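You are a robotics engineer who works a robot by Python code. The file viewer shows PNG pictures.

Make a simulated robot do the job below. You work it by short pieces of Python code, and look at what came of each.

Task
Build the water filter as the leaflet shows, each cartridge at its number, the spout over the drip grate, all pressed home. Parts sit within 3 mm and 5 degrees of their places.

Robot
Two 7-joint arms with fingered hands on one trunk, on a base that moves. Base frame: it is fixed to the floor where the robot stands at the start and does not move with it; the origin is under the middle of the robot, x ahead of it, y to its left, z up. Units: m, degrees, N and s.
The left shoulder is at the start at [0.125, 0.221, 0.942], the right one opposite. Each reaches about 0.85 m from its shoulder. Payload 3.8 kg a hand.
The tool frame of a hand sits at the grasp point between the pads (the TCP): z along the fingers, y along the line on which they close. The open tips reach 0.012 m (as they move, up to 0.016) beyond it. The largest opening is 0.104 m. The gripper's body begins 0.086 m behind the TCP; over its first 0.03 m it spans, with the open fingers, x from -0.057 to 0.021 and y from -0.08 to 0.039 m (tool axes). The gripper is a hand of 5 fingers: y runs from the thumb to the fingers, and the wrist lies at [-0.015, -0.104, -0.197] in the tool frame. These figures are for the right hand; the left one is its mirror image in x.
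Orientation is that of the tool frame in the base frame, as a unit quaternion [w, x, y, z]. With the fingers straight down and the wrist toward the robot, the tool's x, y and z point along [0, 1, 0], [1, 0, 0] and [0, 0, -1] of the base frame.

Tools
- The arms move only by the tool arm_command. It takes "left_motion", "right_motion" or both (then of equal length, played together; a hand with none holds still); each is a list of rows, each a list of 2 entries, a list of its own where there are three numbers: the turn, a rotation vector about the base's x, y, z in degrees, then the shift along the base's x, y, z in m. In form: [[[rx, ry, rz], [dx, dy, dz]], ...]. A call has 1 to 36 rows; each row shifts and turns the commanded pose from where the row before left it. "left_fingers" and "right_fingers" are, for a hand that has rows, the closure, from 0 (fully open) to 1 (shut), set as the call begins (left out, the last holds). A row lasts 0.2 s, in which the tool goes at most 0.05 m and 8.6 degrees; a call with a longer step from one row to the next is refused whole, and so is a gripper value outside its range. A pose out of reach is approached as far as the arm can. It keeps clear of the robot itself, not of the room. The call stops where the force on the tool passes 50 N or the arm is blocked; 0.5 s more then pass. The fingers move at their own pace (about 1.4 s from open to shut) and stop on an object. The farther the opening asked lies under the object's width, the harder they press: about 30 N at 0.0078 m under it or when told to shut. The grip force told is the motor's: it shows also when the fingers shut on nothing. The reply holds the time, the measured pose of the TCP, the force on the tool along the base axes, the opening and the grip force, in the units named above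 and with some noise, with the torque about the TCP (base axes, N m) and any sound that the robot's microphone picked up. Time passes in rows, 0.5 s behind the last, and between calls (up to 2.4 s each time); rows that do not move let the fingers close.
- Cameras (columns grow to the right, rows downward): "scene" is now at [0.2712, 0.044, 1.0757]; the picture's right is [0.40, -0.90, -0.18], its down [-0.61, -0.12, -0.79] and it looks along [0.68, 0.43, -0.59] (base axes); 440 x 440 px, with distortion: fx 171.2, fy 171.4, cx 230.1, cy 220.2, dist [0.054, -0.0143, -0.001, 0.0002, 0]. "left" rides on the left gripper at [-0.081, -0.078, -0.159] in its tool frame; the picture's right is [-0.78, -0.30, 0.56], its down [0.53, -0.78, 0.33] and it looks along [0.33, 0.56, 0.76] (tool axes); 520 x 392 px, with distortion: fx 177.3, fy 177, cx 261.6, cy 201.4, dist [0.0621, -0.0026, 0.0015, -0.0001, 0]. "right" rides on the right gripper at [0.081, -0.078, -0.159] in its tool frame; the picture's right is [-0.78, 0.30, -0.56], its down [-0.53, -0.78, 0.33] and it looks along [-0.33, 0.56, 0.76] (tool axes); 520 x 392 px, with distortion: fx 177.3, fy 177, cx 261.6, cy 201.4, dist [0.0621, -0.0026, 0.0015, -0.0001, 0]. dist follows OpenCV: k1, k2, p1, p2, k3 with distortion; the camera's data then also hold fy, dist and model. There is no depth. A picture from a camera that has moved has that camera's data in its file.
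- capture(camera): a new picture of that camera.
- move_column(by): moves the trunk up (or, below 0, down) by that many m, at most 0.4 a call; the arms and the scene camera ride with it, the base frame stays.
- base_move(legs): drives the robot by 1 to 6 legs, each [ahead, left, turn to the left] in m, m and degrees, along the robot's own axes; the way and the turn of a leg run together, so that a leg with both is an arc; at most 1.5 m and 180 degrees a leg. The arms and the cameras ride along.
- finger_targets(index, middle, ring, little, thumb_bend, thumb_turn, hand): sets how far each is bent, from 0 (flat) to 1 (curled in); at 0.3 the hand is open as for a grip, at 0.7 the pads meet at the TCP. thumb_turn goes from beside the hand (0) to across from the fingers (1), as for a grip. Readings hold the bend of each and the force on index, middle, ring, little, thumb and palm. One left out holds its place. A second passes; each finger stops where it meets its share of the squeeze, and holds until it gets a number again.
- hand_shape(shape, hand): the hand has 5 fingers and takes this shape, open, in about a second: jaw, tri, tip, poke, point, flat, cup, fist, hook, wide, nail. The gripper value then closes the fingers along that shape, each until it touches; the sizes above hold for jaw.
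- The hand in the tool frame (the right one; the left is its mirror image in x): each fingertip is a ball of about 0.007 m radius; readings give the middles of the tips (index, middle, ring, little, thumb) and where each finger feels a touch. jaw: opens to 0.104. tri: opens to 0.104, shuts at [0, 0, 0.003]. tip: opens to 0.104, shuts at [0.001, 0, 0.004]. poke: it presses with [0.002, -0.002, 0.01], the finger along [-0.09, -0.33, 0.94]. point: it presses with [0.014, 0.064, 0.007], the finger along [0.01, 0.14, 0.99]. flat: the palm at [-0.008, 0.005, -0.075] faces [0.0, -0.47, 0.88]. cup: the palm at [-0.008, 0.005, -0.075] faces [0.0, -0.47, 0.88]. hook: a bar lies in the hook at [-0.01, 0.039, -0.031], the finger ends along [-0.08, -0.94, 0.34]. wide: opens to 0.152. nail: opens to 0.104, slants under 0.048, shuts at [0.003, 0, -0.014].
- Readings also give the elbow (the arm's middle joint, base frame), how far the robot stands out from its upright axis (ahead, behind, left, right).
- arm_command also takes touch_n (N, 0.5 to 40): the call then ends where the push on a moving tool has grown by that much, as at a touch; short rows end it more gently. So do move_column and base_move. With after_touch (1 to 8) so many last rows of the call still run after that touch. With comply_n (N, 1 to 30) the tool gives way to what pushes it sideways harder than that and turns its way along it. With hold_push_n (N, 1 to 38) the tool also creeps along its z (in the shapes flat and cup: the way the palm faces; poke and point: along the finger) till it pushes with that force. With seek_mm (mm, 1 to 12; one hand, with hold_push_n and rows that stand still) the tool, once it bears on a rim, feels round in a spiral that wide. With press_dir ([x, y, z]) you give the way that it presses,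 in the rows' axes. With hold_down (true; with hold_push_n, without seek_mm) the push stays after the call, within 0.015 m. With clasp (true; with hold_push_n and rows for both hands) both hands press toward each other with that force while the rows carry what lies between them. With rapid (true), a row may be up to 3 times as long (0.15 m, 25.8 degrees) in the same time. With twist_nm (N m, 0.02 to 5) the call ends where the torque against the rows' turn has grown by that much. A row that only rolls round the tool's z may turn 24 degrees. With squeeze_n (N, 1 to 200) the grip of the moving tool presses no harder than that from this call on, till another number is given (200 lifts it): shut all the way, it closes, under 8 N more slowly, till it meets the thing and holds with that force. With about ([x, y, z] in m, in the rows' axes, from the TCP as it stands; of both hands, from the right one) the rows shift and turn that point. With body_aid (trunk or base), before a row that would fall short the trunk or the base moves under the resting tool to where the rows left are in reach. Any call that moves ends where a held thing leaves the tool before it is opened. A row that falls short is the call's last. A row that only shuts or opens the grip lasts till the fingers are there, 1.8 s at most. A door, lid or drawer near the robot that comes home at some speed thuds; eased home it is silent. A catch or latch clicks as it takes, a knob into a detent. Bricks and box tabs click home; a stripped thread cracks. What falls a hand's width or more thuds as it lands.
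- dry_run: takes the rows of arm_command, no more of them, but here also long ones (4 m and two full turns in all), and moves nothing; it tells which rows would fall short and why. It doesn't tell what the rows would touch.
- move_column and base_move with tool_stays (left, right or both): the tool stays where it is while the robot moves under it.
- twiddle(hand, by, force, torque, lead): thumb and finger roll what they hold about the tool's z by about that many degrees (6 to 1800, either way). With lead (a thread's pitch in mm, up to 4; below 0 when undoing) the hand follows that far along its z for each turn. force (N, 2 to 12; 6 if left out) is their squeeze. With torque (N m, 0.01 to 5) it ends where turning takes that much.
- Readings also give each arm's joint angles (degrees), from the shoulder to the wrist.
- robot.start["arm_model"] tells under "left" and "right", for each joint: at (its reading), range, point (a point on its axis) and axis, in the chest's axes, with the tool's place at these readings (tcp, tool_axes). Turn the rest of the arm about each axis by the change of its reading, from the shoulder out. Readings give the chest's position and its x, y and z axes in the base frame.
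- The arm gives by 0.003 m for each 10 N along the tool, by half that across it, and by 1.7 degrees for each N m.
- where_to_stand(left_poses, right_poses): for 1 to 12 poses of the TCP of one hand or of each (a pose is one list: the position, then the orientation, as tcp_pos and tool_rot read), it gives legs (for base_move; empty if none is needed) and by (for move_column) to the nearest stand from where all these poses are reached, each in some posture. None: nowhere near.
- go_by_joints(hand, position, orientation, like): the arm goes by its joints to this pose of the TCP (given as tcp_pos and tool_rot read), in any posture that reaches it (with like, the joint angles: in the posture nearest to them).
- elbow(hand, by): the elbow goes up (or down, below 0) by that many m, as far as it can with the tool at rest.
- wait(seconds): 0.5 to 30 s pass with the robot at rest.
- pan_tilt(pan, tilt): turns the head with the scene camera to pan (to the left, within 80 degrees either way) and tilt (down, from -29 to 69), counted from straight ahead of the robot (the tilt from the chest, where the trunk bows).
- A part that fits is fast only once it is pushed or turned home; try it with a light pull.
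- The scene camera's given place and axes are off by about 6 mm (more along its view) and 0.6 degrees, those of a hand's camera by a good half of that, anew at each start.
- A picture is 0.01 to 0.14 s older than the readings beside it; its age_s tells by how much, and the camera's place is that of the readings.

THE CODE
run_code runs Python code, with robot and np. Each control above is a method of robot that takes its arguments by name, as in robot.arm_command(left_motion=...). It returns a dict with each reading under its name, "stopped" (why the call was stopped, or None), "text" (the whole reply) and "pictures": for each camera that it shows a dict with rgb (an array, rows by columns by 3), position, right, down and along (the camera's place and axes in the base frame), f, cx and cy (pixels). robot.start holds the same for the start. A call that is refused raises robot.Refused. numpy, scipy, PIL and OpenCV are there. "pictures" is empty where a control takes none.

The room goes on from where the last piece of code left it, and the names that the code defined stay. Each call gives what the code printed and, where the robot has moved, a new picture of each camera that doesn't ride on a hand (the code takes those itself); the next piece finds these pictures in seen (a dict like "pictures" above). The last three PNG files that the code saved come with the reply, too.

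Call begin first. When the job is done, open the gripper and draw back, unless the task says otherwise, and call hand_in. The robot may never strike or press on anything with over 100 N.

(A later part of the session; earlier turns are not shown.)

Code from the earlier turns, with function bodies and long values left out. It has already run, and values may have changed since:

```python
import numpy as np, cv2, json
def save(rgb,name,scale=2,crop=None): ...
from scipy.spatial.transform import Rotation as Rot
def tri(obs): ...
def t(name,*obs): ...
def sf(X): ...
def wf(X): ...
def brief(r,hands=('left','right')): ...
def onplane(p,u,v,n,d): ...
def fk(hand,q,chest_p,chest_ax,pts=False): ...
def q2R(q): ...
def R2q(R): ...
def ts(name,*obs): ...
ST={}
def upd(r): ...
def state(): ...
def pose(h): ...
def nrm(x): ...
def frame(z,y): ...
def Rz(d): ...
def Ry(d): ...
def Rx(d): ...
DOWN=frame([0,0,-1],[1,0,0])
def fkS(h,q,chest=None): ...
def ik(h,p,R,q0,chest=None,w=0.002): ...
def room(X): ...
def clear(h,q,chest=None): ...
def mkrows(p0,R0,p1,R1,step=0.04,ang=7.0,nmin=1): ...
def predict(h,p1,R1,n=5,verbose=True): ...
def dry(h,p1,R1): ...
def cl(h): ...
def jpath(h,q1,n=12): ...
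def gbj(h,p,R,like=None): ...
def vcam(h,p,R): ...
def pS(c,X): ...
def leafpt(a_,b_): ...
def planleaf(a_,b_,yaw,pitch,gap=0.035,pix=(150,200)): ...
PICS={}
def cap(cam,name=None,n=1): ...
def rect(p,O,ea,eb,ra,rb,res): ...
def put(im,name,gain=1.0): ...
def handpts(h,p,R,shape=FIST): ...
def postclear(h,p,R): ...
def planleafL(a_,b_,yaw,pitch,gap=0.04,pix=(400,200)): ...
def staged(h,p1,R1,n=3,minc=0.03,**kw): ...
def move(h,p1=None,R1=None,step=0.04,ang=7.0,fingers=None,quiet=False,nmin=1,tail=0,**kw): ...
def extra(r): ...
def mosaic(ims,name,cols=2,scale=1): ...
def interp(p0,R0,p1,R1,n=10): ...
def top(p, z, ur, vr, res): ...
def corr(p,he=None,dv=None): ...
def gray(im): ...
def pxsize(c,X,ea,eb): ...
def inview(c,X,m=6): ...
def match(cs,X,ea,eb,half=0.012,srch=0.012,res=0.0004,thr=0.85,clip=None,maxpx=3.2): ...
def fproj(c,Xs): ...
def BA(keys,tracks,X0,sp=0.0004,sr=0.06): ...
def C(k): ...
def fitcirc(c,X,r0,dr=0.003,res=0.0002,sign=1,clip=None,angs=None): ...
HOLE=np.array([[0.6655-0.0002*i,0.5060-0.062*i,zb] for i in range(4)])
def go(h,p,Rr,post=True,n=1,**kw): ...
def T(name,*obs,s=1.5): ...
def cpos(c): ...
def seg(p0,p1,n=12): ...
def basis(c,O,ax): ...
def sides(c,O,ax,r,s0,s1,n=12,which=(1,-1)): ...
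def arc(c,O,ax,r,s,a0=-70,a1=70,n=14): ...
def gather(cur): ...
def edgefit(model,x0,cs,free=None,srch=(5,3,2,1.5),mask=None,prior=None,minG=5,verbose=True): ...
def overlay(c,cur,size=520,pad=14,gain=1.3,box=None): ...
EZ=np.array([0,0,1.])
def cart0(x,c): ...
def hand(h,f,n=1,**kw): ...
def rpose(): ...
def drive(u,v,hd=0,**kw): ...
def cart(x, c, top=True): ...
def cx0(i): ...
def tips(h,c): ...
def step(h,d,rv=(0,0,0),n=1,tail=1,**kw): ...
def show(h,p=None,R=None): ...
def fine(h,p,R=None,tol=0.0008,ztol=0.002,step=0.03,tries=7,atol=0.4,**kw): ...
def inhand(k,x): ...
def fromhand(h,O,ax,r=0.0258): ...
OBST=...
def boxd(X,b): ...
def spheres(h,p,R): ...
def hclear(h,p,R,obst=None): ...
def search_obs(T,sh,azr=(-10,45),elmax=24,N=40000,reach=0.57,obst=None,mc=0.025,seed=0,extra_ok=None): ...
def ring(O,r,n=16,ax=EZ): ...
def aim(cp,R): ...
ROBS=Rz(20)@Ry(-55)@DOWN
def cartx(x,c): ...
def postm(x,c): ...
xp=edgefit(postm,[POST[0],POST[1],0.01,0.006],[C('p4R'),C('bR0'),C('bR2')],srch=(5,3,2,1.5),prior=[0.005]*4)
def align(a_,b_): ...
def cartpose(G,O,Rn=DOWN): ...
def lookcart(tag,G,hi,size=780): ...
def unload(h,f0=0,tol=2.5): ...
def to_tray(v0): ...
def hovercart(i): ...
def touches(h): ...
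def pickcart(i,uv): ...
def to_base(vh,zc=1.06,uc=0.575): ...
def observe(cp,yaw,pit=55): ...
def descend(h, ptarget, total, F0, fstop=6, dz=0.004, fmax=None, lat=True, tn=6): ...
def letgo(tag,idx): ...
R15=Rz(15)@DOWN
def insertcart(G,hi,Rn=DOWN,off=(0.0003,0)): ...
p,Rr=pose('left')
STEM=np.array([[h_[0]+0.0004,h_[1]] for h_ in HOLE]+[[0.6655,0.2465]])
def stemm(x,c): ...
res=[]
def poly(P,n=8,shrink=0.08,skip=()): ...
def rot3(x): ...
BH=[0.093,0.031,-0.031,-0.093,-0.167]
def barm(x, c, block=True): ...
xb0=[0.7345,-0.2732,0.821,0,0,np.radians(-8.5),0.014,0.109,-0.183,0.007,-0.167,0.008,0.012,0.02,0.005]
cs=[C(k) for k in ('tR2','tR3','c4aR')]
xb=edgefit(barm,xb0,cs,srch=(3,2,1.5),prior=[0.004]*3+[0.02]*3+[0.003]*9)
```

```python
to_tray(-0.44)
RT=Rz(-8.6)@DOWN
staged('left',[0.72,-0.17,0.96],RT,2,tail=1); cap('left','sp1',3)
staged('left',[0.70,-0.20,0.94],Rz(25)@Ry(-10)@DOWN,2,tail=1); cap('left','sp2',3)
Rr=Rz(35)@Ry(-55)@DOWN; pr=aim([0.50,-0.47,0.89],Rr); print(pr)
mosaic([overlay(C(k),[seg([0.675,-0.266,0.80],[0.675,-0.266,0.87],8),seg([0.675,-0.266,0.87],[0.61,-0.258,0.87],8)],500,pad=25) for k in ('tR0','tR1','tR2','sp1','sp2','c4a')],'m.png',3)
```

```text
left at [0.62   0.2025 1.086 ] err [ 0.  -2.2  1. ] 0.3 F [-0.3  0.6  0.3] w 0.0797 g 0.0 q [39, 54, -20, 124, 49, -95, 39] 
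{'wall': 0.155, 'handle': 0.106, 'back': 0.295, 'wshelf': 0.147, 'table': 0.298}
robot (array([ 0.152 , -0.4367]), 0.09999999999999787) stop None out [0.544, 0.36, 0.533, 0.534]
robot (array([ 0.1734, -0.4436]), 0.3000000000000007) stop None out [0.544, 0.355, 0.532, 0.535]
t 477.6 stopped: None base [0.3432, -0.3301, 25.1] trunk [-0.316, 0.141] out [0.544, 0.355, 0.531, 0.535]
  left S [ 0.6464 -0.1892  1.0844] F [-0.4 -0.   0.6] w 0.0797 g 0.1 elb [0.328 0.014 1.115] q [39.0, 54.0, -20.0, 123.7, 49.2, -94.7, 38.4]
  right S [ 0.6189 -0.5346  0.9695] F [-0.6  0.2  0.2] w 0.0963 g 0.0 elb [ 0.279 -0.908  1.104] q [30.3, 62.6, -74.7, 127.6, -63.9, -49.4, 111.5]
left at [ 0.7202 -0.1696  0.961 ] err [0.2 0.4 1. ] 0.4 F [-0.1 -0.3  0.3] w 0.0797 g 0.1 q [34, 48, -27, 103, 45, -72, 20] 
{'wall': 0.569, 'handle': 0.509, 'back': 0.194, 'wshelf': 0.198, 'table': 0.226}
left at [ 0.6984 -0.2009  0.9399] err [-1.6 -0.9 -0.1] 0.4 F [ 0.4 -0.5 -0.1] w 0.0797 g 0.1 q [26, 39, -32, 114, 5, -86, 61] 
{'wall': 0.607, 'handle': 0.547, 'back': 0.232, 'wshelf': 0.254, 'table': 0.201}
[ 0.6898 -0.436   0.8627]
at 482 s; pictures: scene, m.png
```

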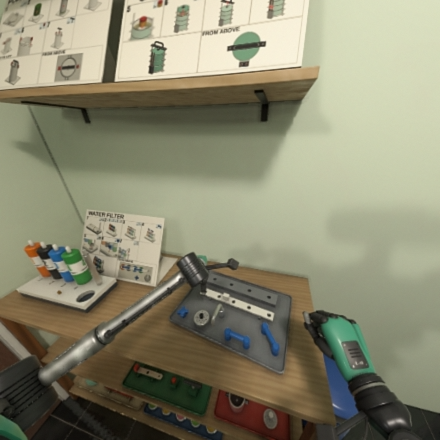

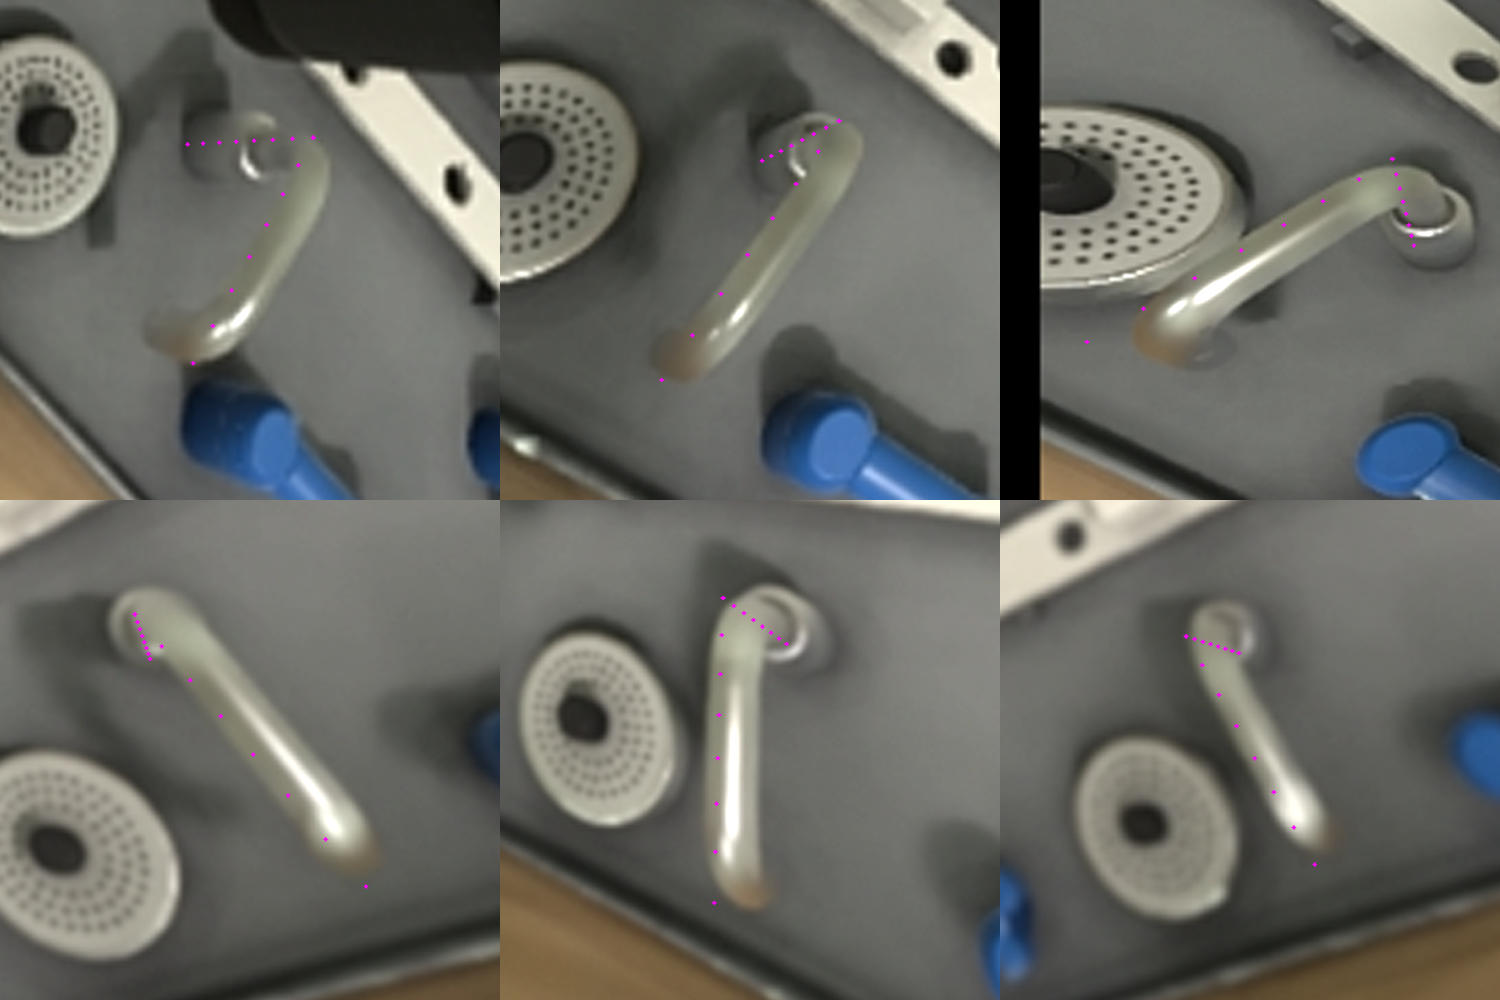

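```python
OBT={'table':OBST['table'],'tray':([0.555,-0.52,0],[0.88,-0.08,0.835])}
Rr=Rz(55)@Ry(-55)@DOWN; pr=aim([0.53,-0.62,0.905],Rr); print(pr,hclear('right',pr,Rr,OBT),fproj(vcam('right',pr,Rr),np.array([[0.675,-0.27,0.85],[0.735,-0.27,0.85],[0.64,-0.135,0.82]])))
predict('right',pr,Rr)
staged('right',pr+[0,0,0.04],Rr,2); move('right',pr,Rr,touch_n=5,tail=1)
staged('left',[0.7346,-0.2735,0.905],RT,2,tail=1,fingers=0.68)
state(); cap('right','sp3',3); cap('left','sp4',3); print(ST['left_gripper_width'],ST['left_fingertips'])
c=C('sp3'); put(overlay(c,[seg([0.678,-0.269,0.80],[0.678,-0.269,0.87],8)]+tips('left',c)+barm(xb,c),1000,pad=25),'m.png')
```

```text
[ 0.6967 -0.5231  0.8777] 0.03824373330212721 [[148.0686 165.8134]
 [178.037  180.6818]
 [ 97.7768 145.9298]]
pred right [  85.   39. -142.   90.  -90.  -58.  171.] err 0.036 {'wall': 1.141, 'handle': 1.082, 'back': 0.28, 'wshelf': 0.281, 'table': 0.078}
right at [ 0.6783 -0.5267  0.9303] err [-18.4  -3.6  12.6] 7.7 F [-0.6 -0.9 -0.5] w 0.0963 g 0.0 q [68, 57, -109, 100, -105, -38, 172] 
  >> right hand out of reach, approached as far as the arm can: row 2 (row 2: joint 7 at its end (1 is at the shoulder); short by 0.005 m and 2.0 degrees)
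{'wall': 1.18, 'handle': 1.137, 'back': 0.285, 'wshelf': 0.37, 'table': 0.123}
right at [ 0.6807 -0.5271  0.9229] err [-16.   -4.   45.2] 6.8 F [ 0.8  0.2 -0.5] w 0.0963 g 0.1 q [81, 52, -127, 98, -98, -46, 172] 
  >> right hand out of reach, approached as far as the arm can: row 1 (row 1: joint 7 at its end (1 is at the shoulder); short by 0.023 m and 3.0 degrees)
left at [ 0.7363 -0.2733  0.9075] err [1.7 0.2 2.5] 0.3 F [ 0.3 -0.3  0.8] w 0.0324 g 0.1 q [37, 34, -38, 97, 30, -71, 29] 
{'wall': 0.628, 'handle': 0.568, 'back': 0.179, 'wshelf': 0.249, 'table': 0.172}
0.0324 [[-0.0086, 0.023, 0.0046], [0.0089, 0.0241, 0.0041], [0.0252, -0.0073, -0.0554], [0.0355, -0.0078, -0.0626], [-0.0003, -0.0237, 0.0035]]
at 488 s; pictures: scene, m.png
```

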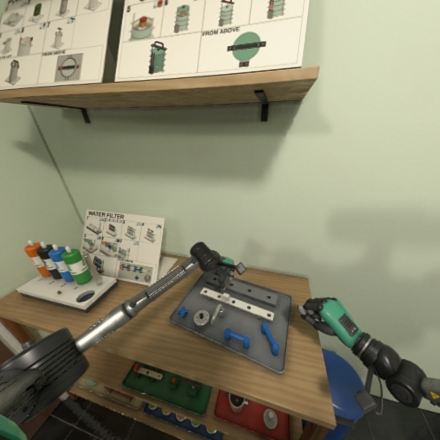

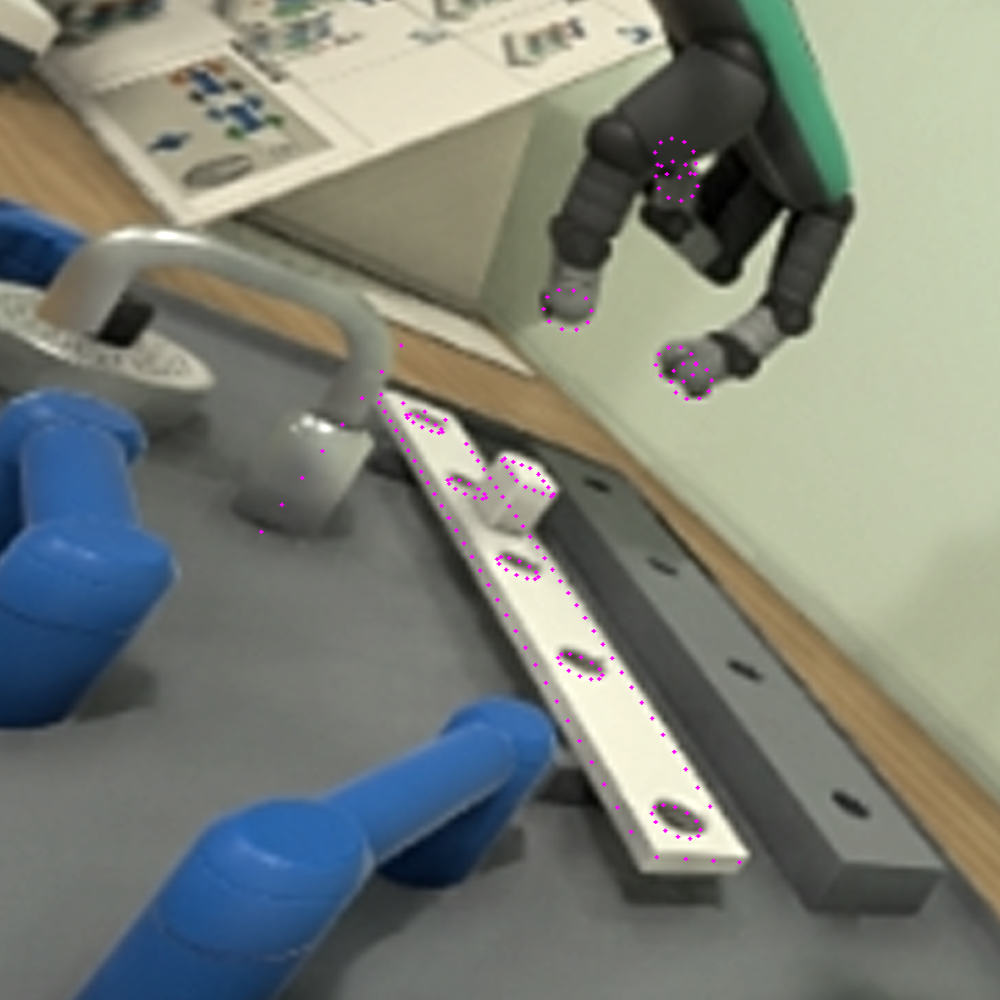

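```python
def grid(im,ra,rb,res,stepm=0.02,lab=lambda a:a,labb=lambda b:b):
    im=im.copy()
    for a_ in np.arange(np.ceil(ra[0]/stepm)*stepm,ra[1],stepm):
        x_=int((a_-ra[0])/res); im[::4,x_]=(255,255,0); cv2.putText(im,'%.0f'%(lab(a_)*1000),(x_+2,14),0,0.45,(255,255,0),1)
    for b_ in np.arange(np.ceil(rb[0]/stepm)*stepm,rb[1],stepm):
        y_=min(int((b_-rb[0])/res),im.shape[0]-1); im[y_,::4]=(255,255,0); cv2.putText(im,'%.0f'%(labb(b_)*1000),(2,y_-3),0,0.45,(255,255,0),1)
    return im
eu=Rz(-8.6)@np.array([1.,0,0]); ra=(-0.14,0.08); rb=(-1.02,-0.79)
im=rect(C('sp3'),[0.7346,-0.2735,0],eu,[0,0,-1],ra,rb,0.00022); put(grid(im,ra,rb,0.00022,labb=lambda b:-b),'m.png',1.3)
```

```text
at 488 s; pictures: m.png
```

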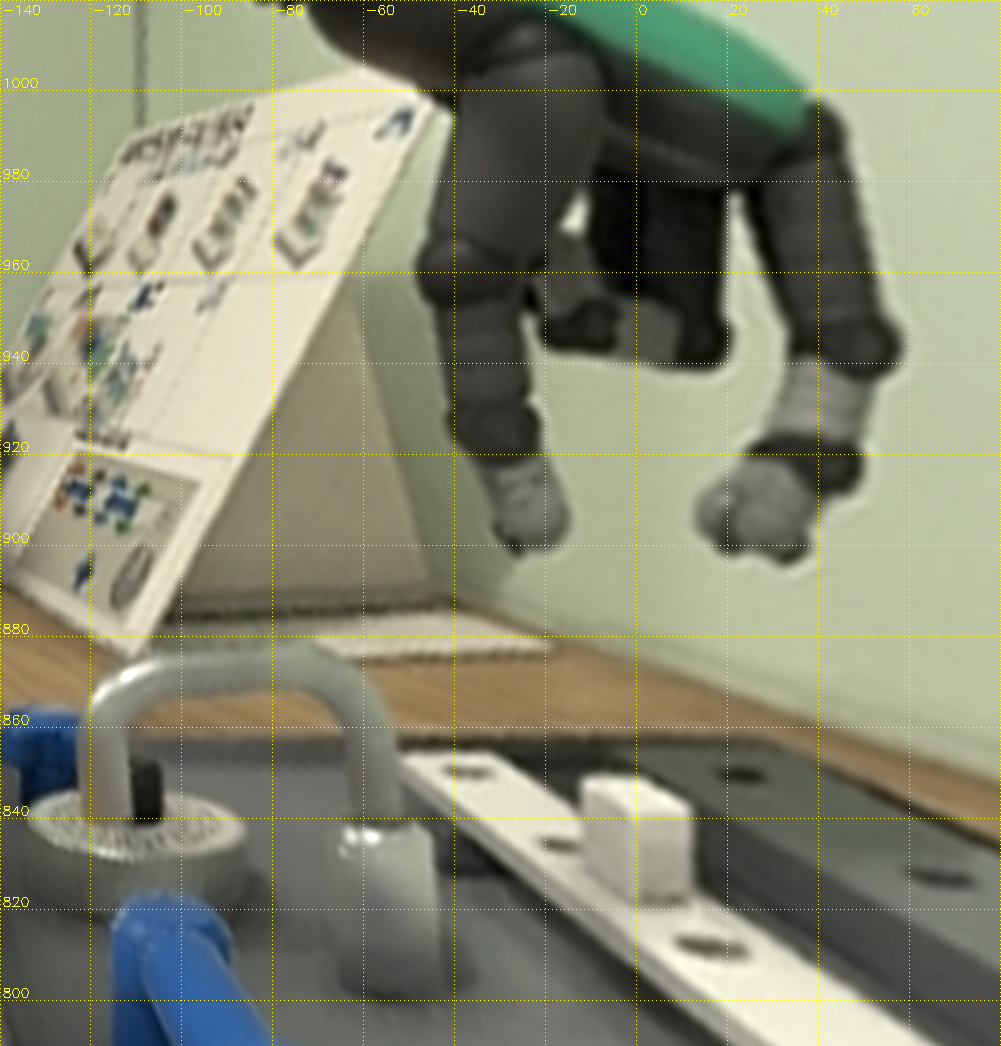

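```python
xb[14]=0.005
for kk in (('sp4',),('sp1','sp2','sp4'),('sp3','sp4')):
    x=edgefit(barm,xb,[C(k) for k in kk],free=[0,1,5] if len(kk)==1 else [0,1,2,5],srch=(3,2,1.5),prior=[0.004]*3+[0.02]*3+[0.003]*9); print(kk,x[:3],np.degrees(x[5]))
xb1=x
hand('left',0.74)
r=fine('left',[0.7348,-0.2733,0.86],RT,touch_n=3,step=0.015,tries=3)
if not r['stopped']: r=fine('left',[0.7348,-0.2733,0.836],RT,touch_n=3,step=0.008,ztol=0.001)
cap('right','bg1R',3); cap('left','bg1L',3)
im=rect(C('bg1R'),[0.7346,-0.2735,0],eu,[0,0,-1],(-0.09,0.07),(-0.95,-0.79),0.00022)
mosaic([grid(im,(-0.09,0.07),(-0.95,-0.79),0.00022,labb=lambda b:-b),overlay(C('bg1L'),barm(xb1,C('bg1L')),728,box=(280,220,70),gain=1)],'m.png')
```

```text
fit n 128 med px 0.36 inl 0.66 sd mm [0.12 0.12 1.13]
('sp4',) [ 0.7334 -0.2725  0.8215] -8.913696952914234
fit n 384 med px 0.54 inl 0.54 sd mm [0.1  0.08 0.22 0.92]
('sp1', 'sp2', 'sp4') [ 0.7339 -0.2727  0.823 ] -8.63206491002136
fit n 261 med px 0.35 inl 0.61 sd mm [0.11 0.16 0.12 0.93]
('sp3', 'sp4') [ 0.7337 -0.2728  0.824 ] -8.705495899596173
left closure 0.74 w 0.0273 g 0.1 ff [0.0, 0.0, 0.0, 0.0, 0.0, 0.1] F [ 0.  -0.1 -0.4] stop None
   tips [[-8.2, 20.0, 4.7], [9.2, 20.3, 4.6], [25.2, -7.3, -55.4], [35.5, -7.8, -62.6], [0.0, -20.0, 1.8]] bend [0.6, 0.6, 0.95, 0.96, 0.59, 1.0]
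left at [ 0.7349 -0.2734  0.8594] err [ 0.1 -0.1 -0.6] rot [-0.1  0.2  0.3] F [ 0.3 -1.1 -0.2] M [0.02 0.01 0.  ] w 0.028 g 0.0 q [34, 33, -40, 93, 27, -64, 29] clr 0.124 
left at [ 0.7342 -0.2728  0.8353] err [-0.6  0.5 -0.7] rot [ 0.1 -0.1  0.1] F [ 0.4  0.5 -0.7] M [-0.01 -0.02 -0.01] w 0.028 g 0.1 q [33, 32, -40, 90, 26, -61, 29] clr 0.1
at 497 s; pictures: scene, m.png
```

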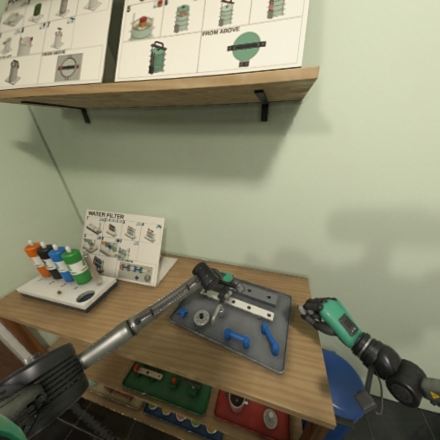

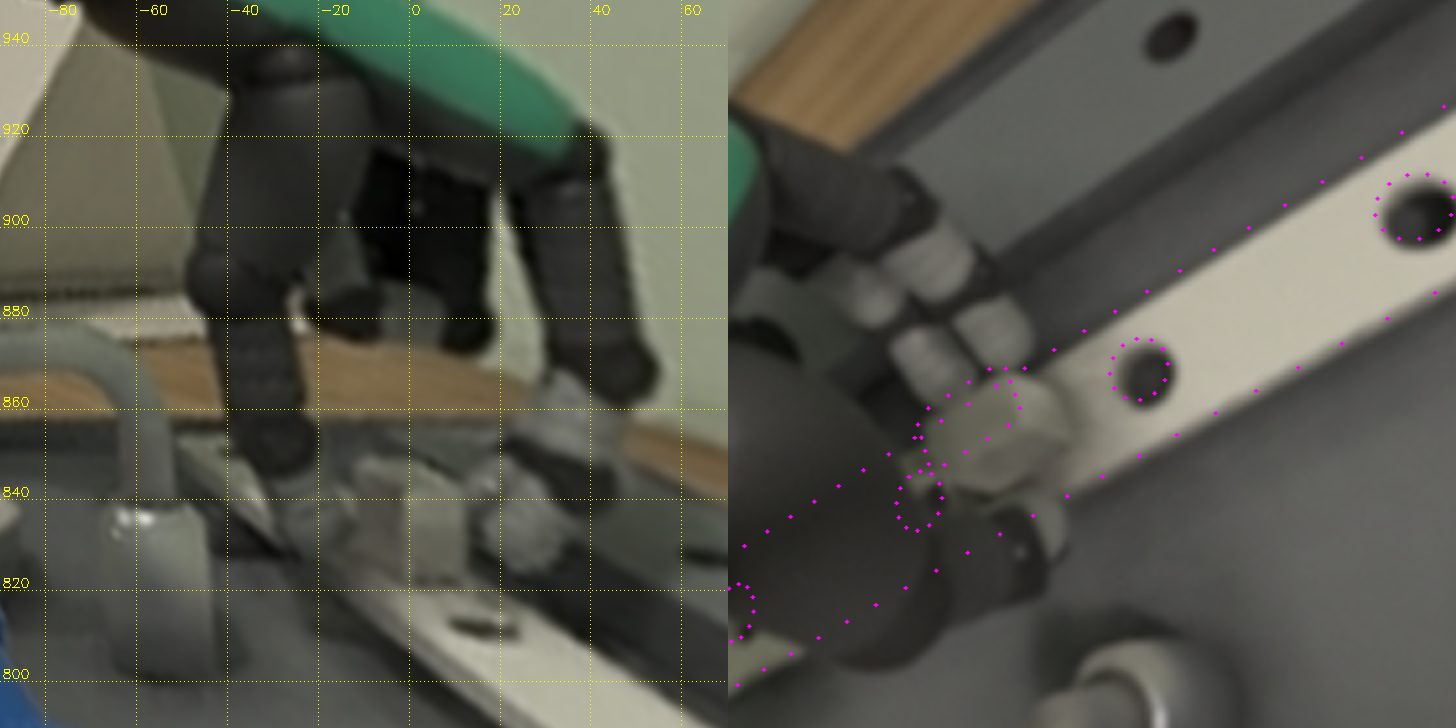

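```python
def nohand(c,uv,P): return (uv[:,0]>285)|(c['cam']!='left')
x=edgefit(barm,xb,[C('bg1L')],free=[0,1,5],srch=(3,2,1.5),prior=[0.004]*3+[0.02]*3+[0.003]*9,mask=nohand); print(x[:3],np.degrees(x[5]))
x=edgefit(barm,x,[C('bg1L')],free=[0,1,2,5],srch=(3,2,1.5),prior=[0.004]*3+[0.02]*3+[0.003]*9,mask=nohand); print(x[:3],np.degrees(x[5]))
p,Rr=pose('left'); print('block in hand',Rr.T@(x[:3]-p))
if abs((Rr.T@(x[:3]-p))[0])<0.002:
    hand('left',1.0,n=4,squeeze_n=20); show('left'); print(touches('left'))
cap('right','bg2R',3); cap('left','bg2L',3)
x=edgefit(barm,x,[C('bg2L')],free=[0,1,2,5],srch=(3,2,1.5),prior=[0.004]*3+[0.02]*3+[0.003]*9,mask=nohand); print(x[:3],np.degrees(x[5]))
im=rect(C('bg2R'),[0.7346,-0.2735,0],eu,[0,0,-1],(-0.09,0.07),(-0.95,-0.79),0.00022)
mosaic([grid(im,(-0.09,0.07),(-0.95,-0.79),0.00022,labb=lambda b:-b),overlay(C('bg2L'),barm(x,C('bg2L')),728,box=(330,200,120),gain=1)],'m.png')
```

```text
fit n 73 med px 0.24 inl 0.68 sd mm [0.17 0.1  1.49]
[ 0.7325 -0.273   0.8215] -8.666466710057055
fit n 71 med px 0.16 inl 0.75 sd mm [0.21 0.14 0.3  1.36]
[ 0.732  -0.2728  0.8227] -8.70358992086775
block in hand [-0.0003 -0.0022  0.0126]
left closure 1.0 w 0.0079 g 19.8 ff [8.5, 10.4, 0.0, 0.0, 19.0, 0.0] F [ 0.2 -0.2 -0.4] stop None
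   tips [[-8.2, 10.6, 5.2], [8.4, 9.0, 4.0], [25.1, -7.7, -61.1], [36.0, -8.2, -66.3], [-0.7, -13.8, 2.9]] bend [0.68, 0.68, 0.99, 1.0, 0.65, 1.0]
left at [ 0.734  -0.2728  0.835 ]   F [ 0.2 -0.2 -0.4] M [ 0.01  0.02 -0.01] w 0.0079 g 19.8 q [33, 32, -40, 90, 26, -61, 29] clr 0.1 
['left_touch: [[-0.008, 0.0051, 0.004], [0.0079, 0.0051, 0.0044], -, -, [-0.0002, -0.0091, 0.0031]]']
fit n 73 med px 0.2 inl 0.74 sd mm [0.2  0.12 0.26 1.4 ]
[ 0.7302 -0.2728  0.8227] -7.457680326326224
at 499 s; pictures: scene, m.png
```

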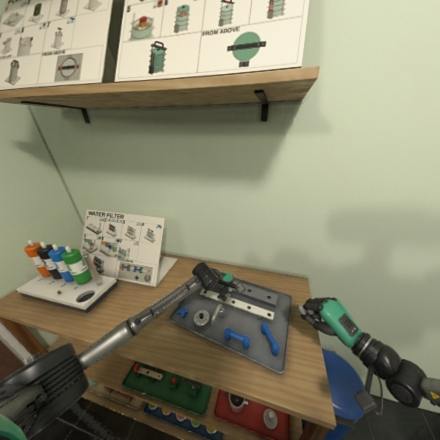

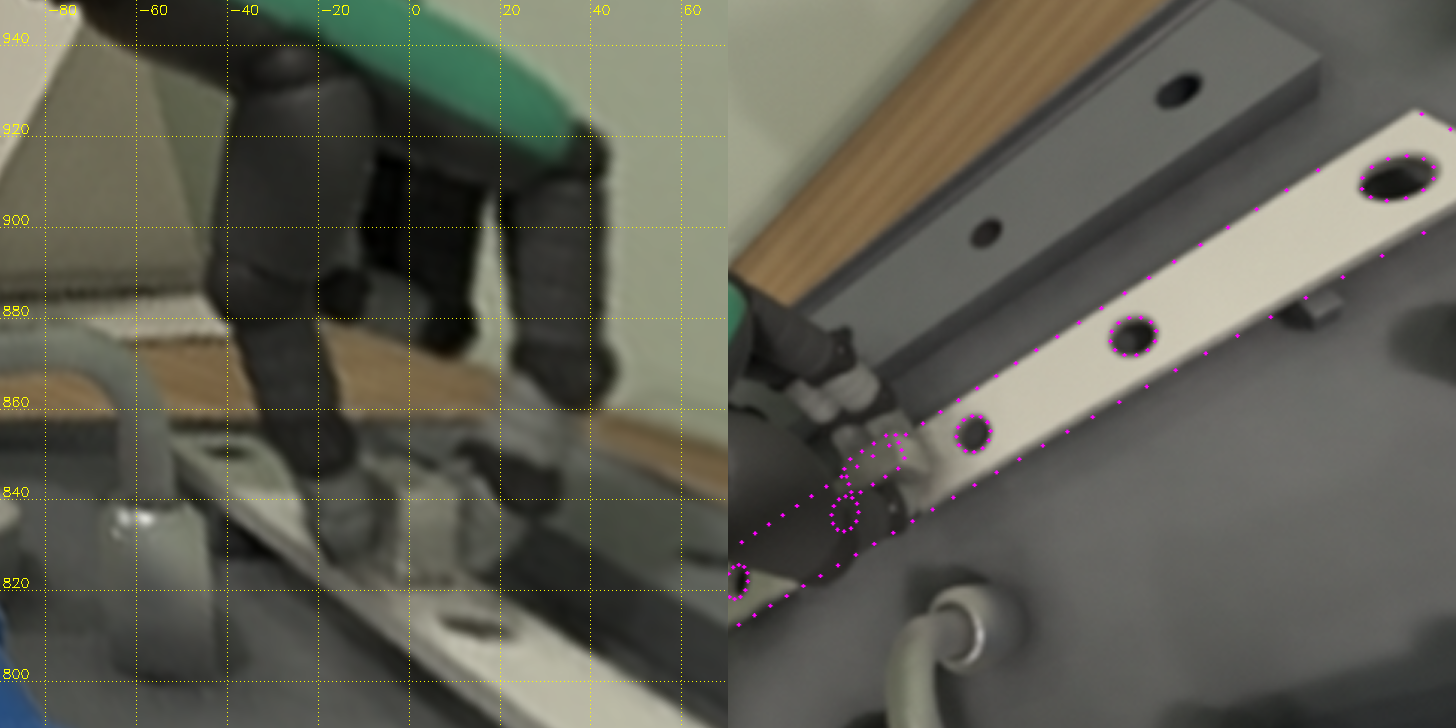

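```python
def barm(x,c,block=False):
    O=np.array(x[:3]); R=rot3(x[3:6]); w,l,r_,hr,h5,bu,bv,bh,th=x[6:15]; W=lambda P: O+np.array(P)@R.T
    cur=poly(W([[w,l,0],[w,r_,0],[-w,r_,0],[-w,l,0]]),[24,5,24,5])
    for h_ in BH[:4]+[h5]: cur+=ring(W([0,h_,0]),hr,16,R[:,2])
    return cur
PB=[0.004]*3+[0.03]*3+[0.003]*9
x=edgefit(barm,x,[C('bg2L')],free=[0,1,2,5,6,9],srch=(3,2,1.5),prior=PB,mask=nohand); print(x[:3],np.degrees(x[5]),x[6],x[9]); xg=x
def inh(k,x): p,R=PICS[k]['tool']; return R.T@(np.array(x[:3])-p),R.T@rot3(x[3:6])
def outh(h,G): p,R=pose(h); return list(p+R@G[0])+list(Rot.from_matrix(R@G[1]).as_rotvec())
GB=inh('bg2L',xg)
for dz in (0.008,0.03,0.06):
    r=step('left',[0,0,dz],n=max(2,int(dz/0.006)),tail=2,touch_n=6); show('left')
    if r['stopped']: break
print(touches('left'))
cap('right','bg3R',3); cap('left','bg3L',3)
x=edgefit(barm,outh('left',GB)+list(xg[6:]),[C('bg3L')],free=range(6),srch=(5,3,2,1.5),prior=PB,mask=nohand); print(x[:3],np.degrees(x[3:6]))
GB1=inh('bg3L',x); print(GB[0],GB1[0],Rot.from_matrix(GB1[1]@GB[1].T).as_rotvec(degrees=True))
mosaic([overlay(C(k),barm(x,C(k)),760,gain=1.1) for k in ('bg3R','bg3L')],'m.png')
```

```text
fit n 80 med px 0.15 inl 0.9 sd mm [0.18 0.11 0.26 1.23 0.1  0.07]
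[ 0.7299 -0.2728  0.823 ] -7.441919021116627 0.014757244638317242 0.006665813432305604
left at [ 0.7345 -0.2717  0.8422]   F [-0.1  0.2 -0.8] M [ 0.01 -0.   -0.01] w 0.0079 g 20.1 q [33, 32, -40, 91, 26, -62, 29] clr 0.108 
left at [ 0.7346 -0.2724  0.8741]   F [-0.3  1.3 -0.1] M [-0.01 -0.02  0.03] w 0.0079 g 20.3 q [34, 34, -39, 94, 28, -66, 29] clr 0.138 
left at [ 0.7351 -0.2718  0.9322]   F [-0.4  1.4 -0.2] M [ 0.02  0.   -0.02] w 0.0073 g 20.2 q [39, 35, -38, 99, 32, -74, 29] clr 0.179 
['left_touch: [[-0.0089, 0.0046, 0.0041], [0.0104, 0.005, 0.004], -, -, [0.0001, -0.0089, 0.0034]]']
fit n 80 med px 0.24 inl 0.86 sd mm [ 0.4   0.11  0.89  5.92 13.67  2.72]
[ 0.7322 -0.2725  0.9181] [-0.1115 -1.4095 -7.5082]
[-0.0006 -0.004   0.012 ] [-0.0011 -0.0028  0.014 ] [-1.8641 -0.1127  0.0657]
at 505 s; pictures: scene, m.png
```

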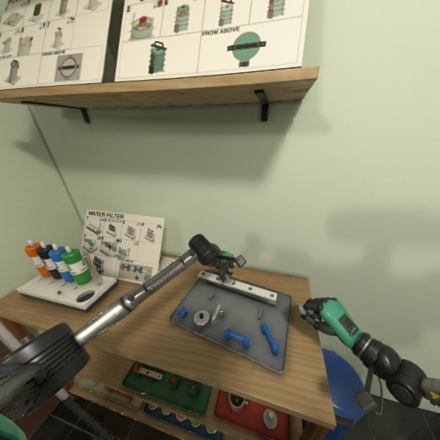

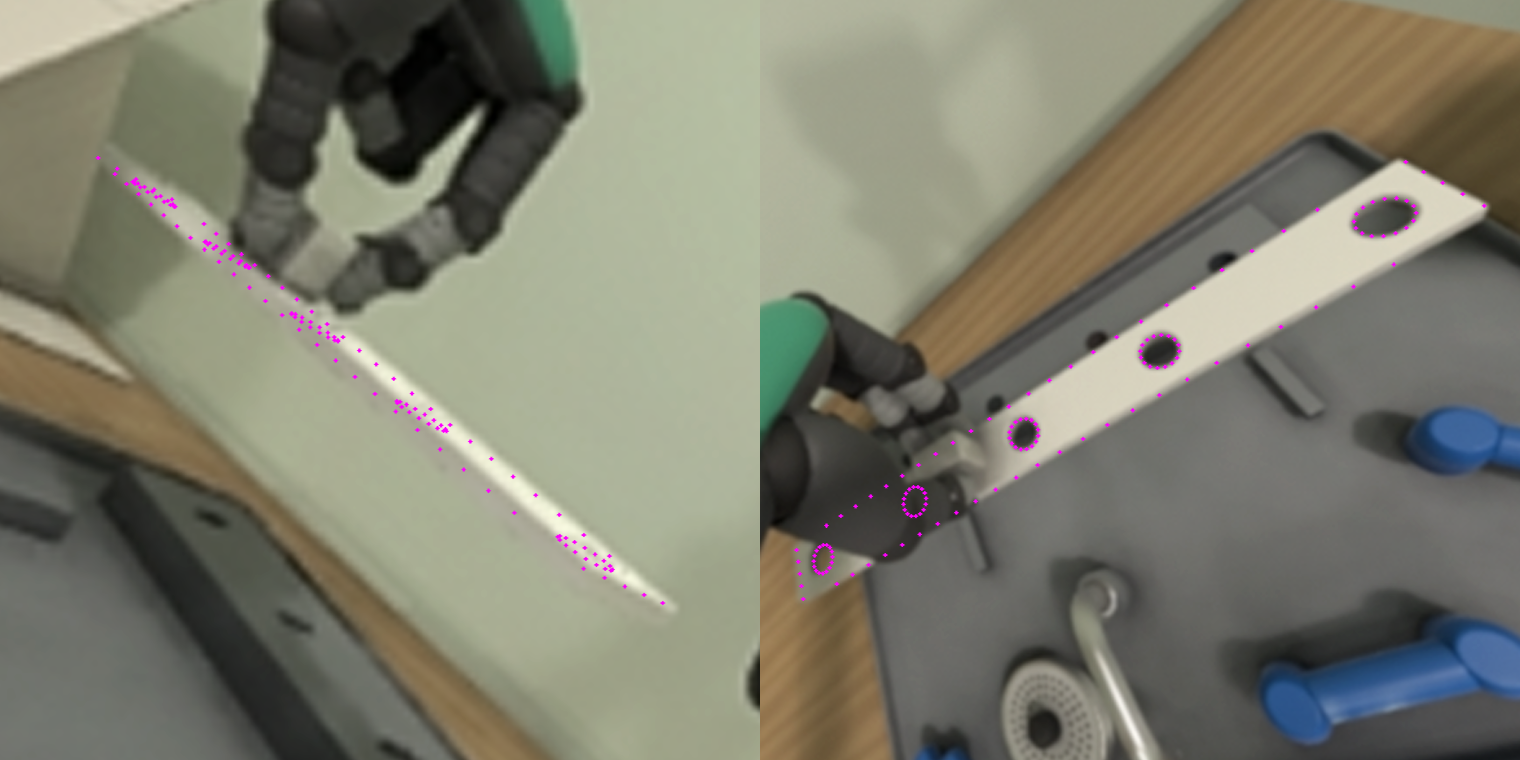

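```python
(u0,vv),_=rpose()
staged('right',[0.62,vv-0.10,0.97],ROBS,2)
r=upd(robot.elbow(hand='right',by=-0.06)); brief(r,['right'])
staged('left',[0.70,-0.24,1.03],DOWN,2,step=0.02)
staged('left',[0.62,vv+0.25,1.085],DOWN,2,step=0.02)
drive(0.145,vv); drive(0.145,-0.02); state()
BAR=np.array([0.6657,0.413])
staged('left',[0.62,0.413,1.085],DOWN,2,step=0.02)
fine('left',[BAR[0]+0.003,BAR[1],1.065],DOWN,step=0.012,touch_n=3,tries=2); print(touches('left'))
Rr=Rz(30)@Ry(-50)@DOWN; p=aim([0.48,0.12,1.08],Rr); print(p,hclear('right',p,Rr),fproj(vcam('right',p,Rr),np.c_[STEM,[1.02]*5]))
staged('right',[0.62,0.04,1.03],Rr,2); move('right',p,Rr,step=0.02,touch_n=4,tail=1)
state(); cap('right','bb1R',3); cap('left','bb1L',3)
x=edgefit(barm,outh('left',GB1)+list(xg[6:]),[C('bb1L'),C('bb1R')],free=range(6),srch=(4,3,2,1.5),prior=PB,mask=nohand); print(x[:3],np.degrees(x[3:6]))
def stems(c): return sum([sides(c,np.r_[s_,0],EZ,0.006,1.001,1.015,4)+ring(np.r_[s_,1.0215],0.0036,8) for s_ in STEM],[])
mosaic([overlay(C(k),barm(x,C(k))+stems(C(k)),760,gain=1.1) for k in ('bb1R','bb1L')],'m.png')
```

```text
right at [ 0.6213 -0.5418  0.97  ] err [1.3 1.8 0. ] 0.2 F [-0.6 -0.8  0.7] w 0.0963 g 0.0 q [68, 62, -116, 127, -60, -64, 122] 
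{'wall': 1.126, 'handle': 1.066, 'back': 0.372, 'wshelf': 0.369, 'table': 0.16}
t 508.6 stopped: None base [0.3432, -0.3301, 25.1] trunk [-0.316, 0.141] out [0.611, 0.355, 0.454, 0.539]
  right S [ 0.621  -0.5415  0.9701] F [ 0.6 -0.4 -0.4] w 0.0963 g 0.0 elb [ 0.278 -0.907  1.107] q [30.3, 63.8, -74.9, 127.6, -64.6, -49.7, 113.3]
left at [ 0.7    -0.2415  1.0294] err [-0.  -1.5 -0.6] 0.3 F [ 0.3  0.2 -0.9] w 0.0064 g 20.0 q [42, 40, -30, 112, 35, -91, 37] 
{'wall': 0.601, 'handle': 0.542, 'back': 0.214, 'wshelf': 0.14, 'table': 0.238}
left at [ 0.623  -0.1971  1.0859] err [ 3.  -3.5  0.9] 0.2 F [-0.2 -0.  -0.3] w 0.0064 g 19.8 q [35, 53, -16, 129, 49, -98, 40] 
{'wall': 0.55, 'handle': 0.493, 'back': 0.293, 'wshelf': 0.146, 'table': 0.281}
robot (array([ 0.1498, -0.44  ]), -0.40000000000000213) stop None out [0.494, 0.362, 0.53, 0.539]
robot (array([ 0.1401, -0.0207]), -0.10000000000000142) stop None out [0.497, 0.359, 0.531, 0.538]
left at [0.6226 0.4145 1.0845] err [ 2.6  1.5 -0.5] 0.6 F [ 0.1 -0.3 -0.4] w 0.0071 g 20.4 q [16, 64, 10, 106, 62, -83, 11] 
{'wall': 0.097, 'handle': 0.064, 'back': 0.293, 'wshelf': 0.146, 'table': 0.35}
left at [0.6674 0.4128 1.0663] err [-1.3 -0.2  1.3] rot [-0.1 -0.1 -0.1] F [-0.2  0.1 -1. ] M [ 0.02 -0.01  0.01] w 0.0068 g 20.0 q [31, 60, -4, 97, 58, -80, 8] clr 0.072 
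['left_touch: [[-0.0092, 0.0052, 0.0041], [0.0087, 0.0046, 0.0037], -, -, [0.0002, -0.0094, 0.0031]]']
[0.6694 0.1358 1.0375] 0.0763299187787802 [[ 28.0008  74.0192]
 [ 60.831   99.2625]
 [ 94.9028 125.5782]
 [130.3447 153.1509]
 [174.8581 188.0519]]
right at [0.6205 0.0387 1.0298] err [ 0.5 -1.3 -0.2] 0.3 F [-0.3 -0.4  0.5] w 0.0963 g 0.0 q [48, 37, -77, 121, -31, -48, 82] 
{'wall': 0.577, 'handle': 0.518, 'back': 0.36, 'wshelf': 0.303, 'table': 0.228}
right at [0.6705 0.135  1.0376] err [ 1.1 -0.8  0.1] 0.3 F [-0.3  0.1  0.6] w 0.0963 g 0.1 q [54, 16, -77, 101, -27, -48, 78] 
fit n 166 med px 0.59 inl 0.52 sd mm [0.21 0.14 0.13 0.97 9.18 1.97]
[0.6656 0.4133 1.0502] [-0.9113  1.6028 -0.7229]
at 532 s; pictures: scene, m.png
```

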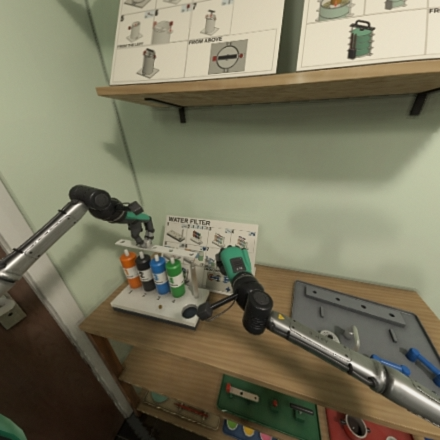

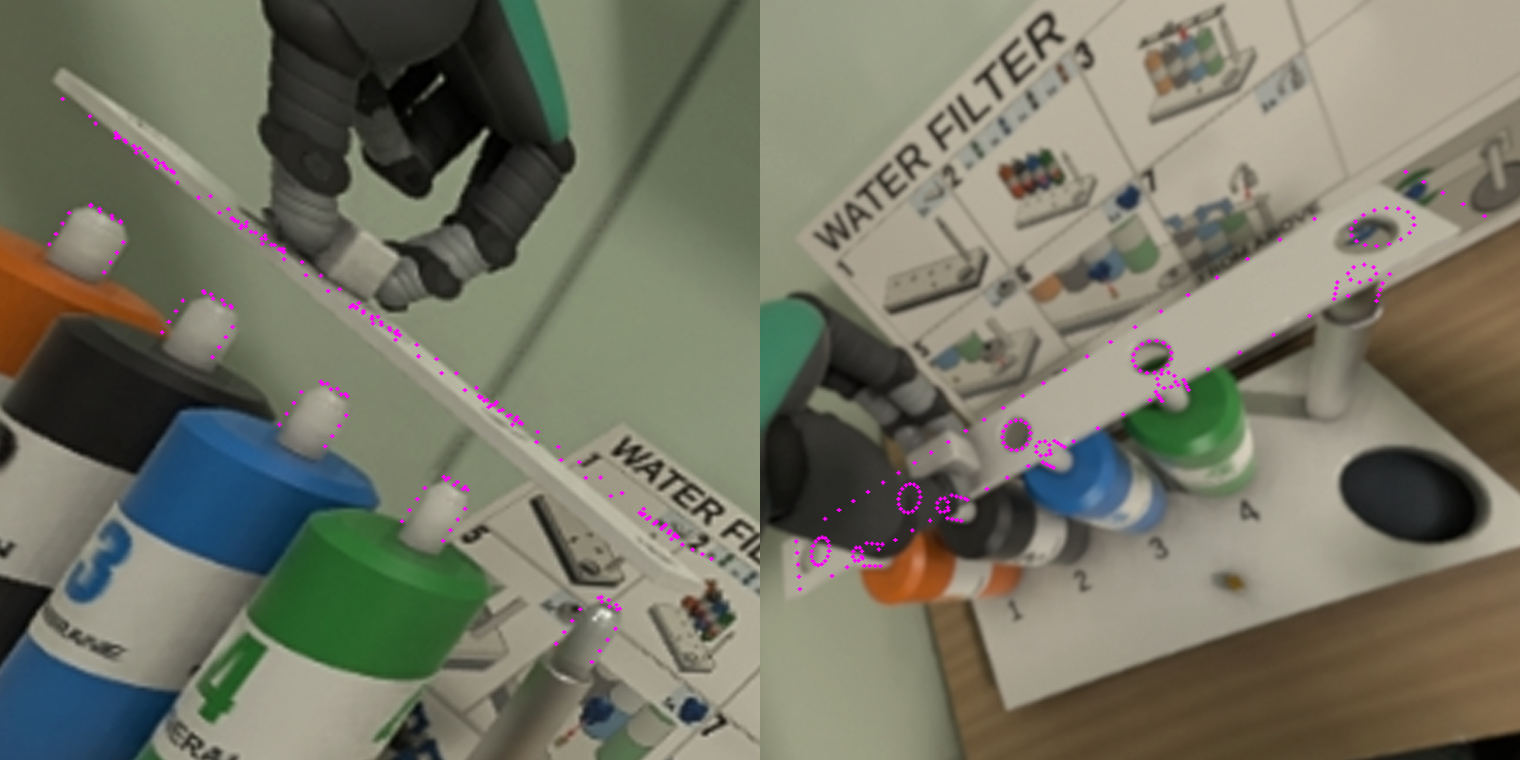

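```python
hand('left',1.0,n=2,squeeze_n=30); show('left')
def barm2(x,c):
    O=np.array(x[:3]); R=rot3(x[3:6]); w,l,r_,hr,h5,bu,bv,bh,th=x[6:15]; W=lambda P: O+np.array(P)@R.T
    if c['cam']=='left': return barm(x,c)
    return [seg(W([-w,l-0.002,-th]),W([-w,r_+0.002,-th]),30),seg(W([w,-0.03,0]),W([w,r_+0.002,0]),16),seg(W([-w+0.002,r_,-th]),W([w-0.002,r_,-th]),5),seg(W([-w+0.002,l,0]),W([w-0.002,l,0]),4),seg(W([-w,l,-0.001]),W([-w,l,-th+0.001]),3),seg(W([w,r_,-0.001]),W([w,r_,-th+0.001]),3),seg(W([-w,l-0.002,0]),W([-w,r_+0.002,0]),20)]
def barmask(c,uv,P):
    if c['cam']!='left': return np.ones(len(uv),bool)
    return (uv[:,0]>285)|(uv[:,1]>272)
def lookbar(tag,x0,srch=(5,3,2,1.5),free=range(6)):
    state(); cap('right',tag+'R',3); cap('left',tag+'L',3)
    x=edgefit(barm2,x0,[C(tag+'L'),C(tag+'R')],free=list(free),srch=srch,prior=PB,mask=barmask); print(x[:3],np.degrees(x[3:6]).round(2),x[14])
    Hs=x[:3]+np.array([[0,h_,-x[14]] for h_ in BH])@rot3(x[3:6]).T; print('hole-stem mm',((Hs-np.c_[STEM,[1.0215]*5])*1000).round(1).tolist())
    mosaic([overlay(C(k),barm2(x,C(k))+stems(C(k)),760,gain=1.1) for k in (tag+'R',tag+'L')],'m.png'); return x
x0=np.array(x); x0[3]=np.radians(2.5); x0[4]=0; x0[5]=np.radians(0.8); x0[2]=1.052; x0[14]=0.005
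x=lookbar('bb2',x0,free=[0,1,2,3,4,5,14])
```

```text
left closure 1.0 w 0.0048 g 29.9 ff [12.8, 15.5, 0.0, 0.1, 28.3, 0.0] F [ 0.3 -0.5  0.3] stop None
   tips [[-10.4, 6.6, 3.7], [9.7, 9.6, 3.7], [24.5, -4.2, -65.1], [36.4, -5.8, -70.1], [2.4, -14.4, 3.2]] bend [0.7, 0.68, 1.0, 1.0, 0.65, 1.0]
left at [0.6677 0.4128 1.0659]   F [ 0.3 -0.5  0.3] M [ 0.03 -0.01  0.01] w 0.0048 g 29.9 q [31, 60, -4, 97, 58, -80, 8] clr 0.071 
fit n 108 med px 0.48 inl 0.54 sd mm [0.25 0.12 0.23 2.04 9.34 2.29 0.27]
[0.6615 0.415  1.0525] [3.05 1.88 2.89] -0.00010223842356547425
hole-stem mm [[-9.0, 1.8, 36.1], [-5.7, 1.9, 32.8], [-2.5, 2.1, 29.4], [0.8, 2.3, 26.1], [4.3, 2.0, 22.0]]
at 533 s; pictures: scene, m.png
```

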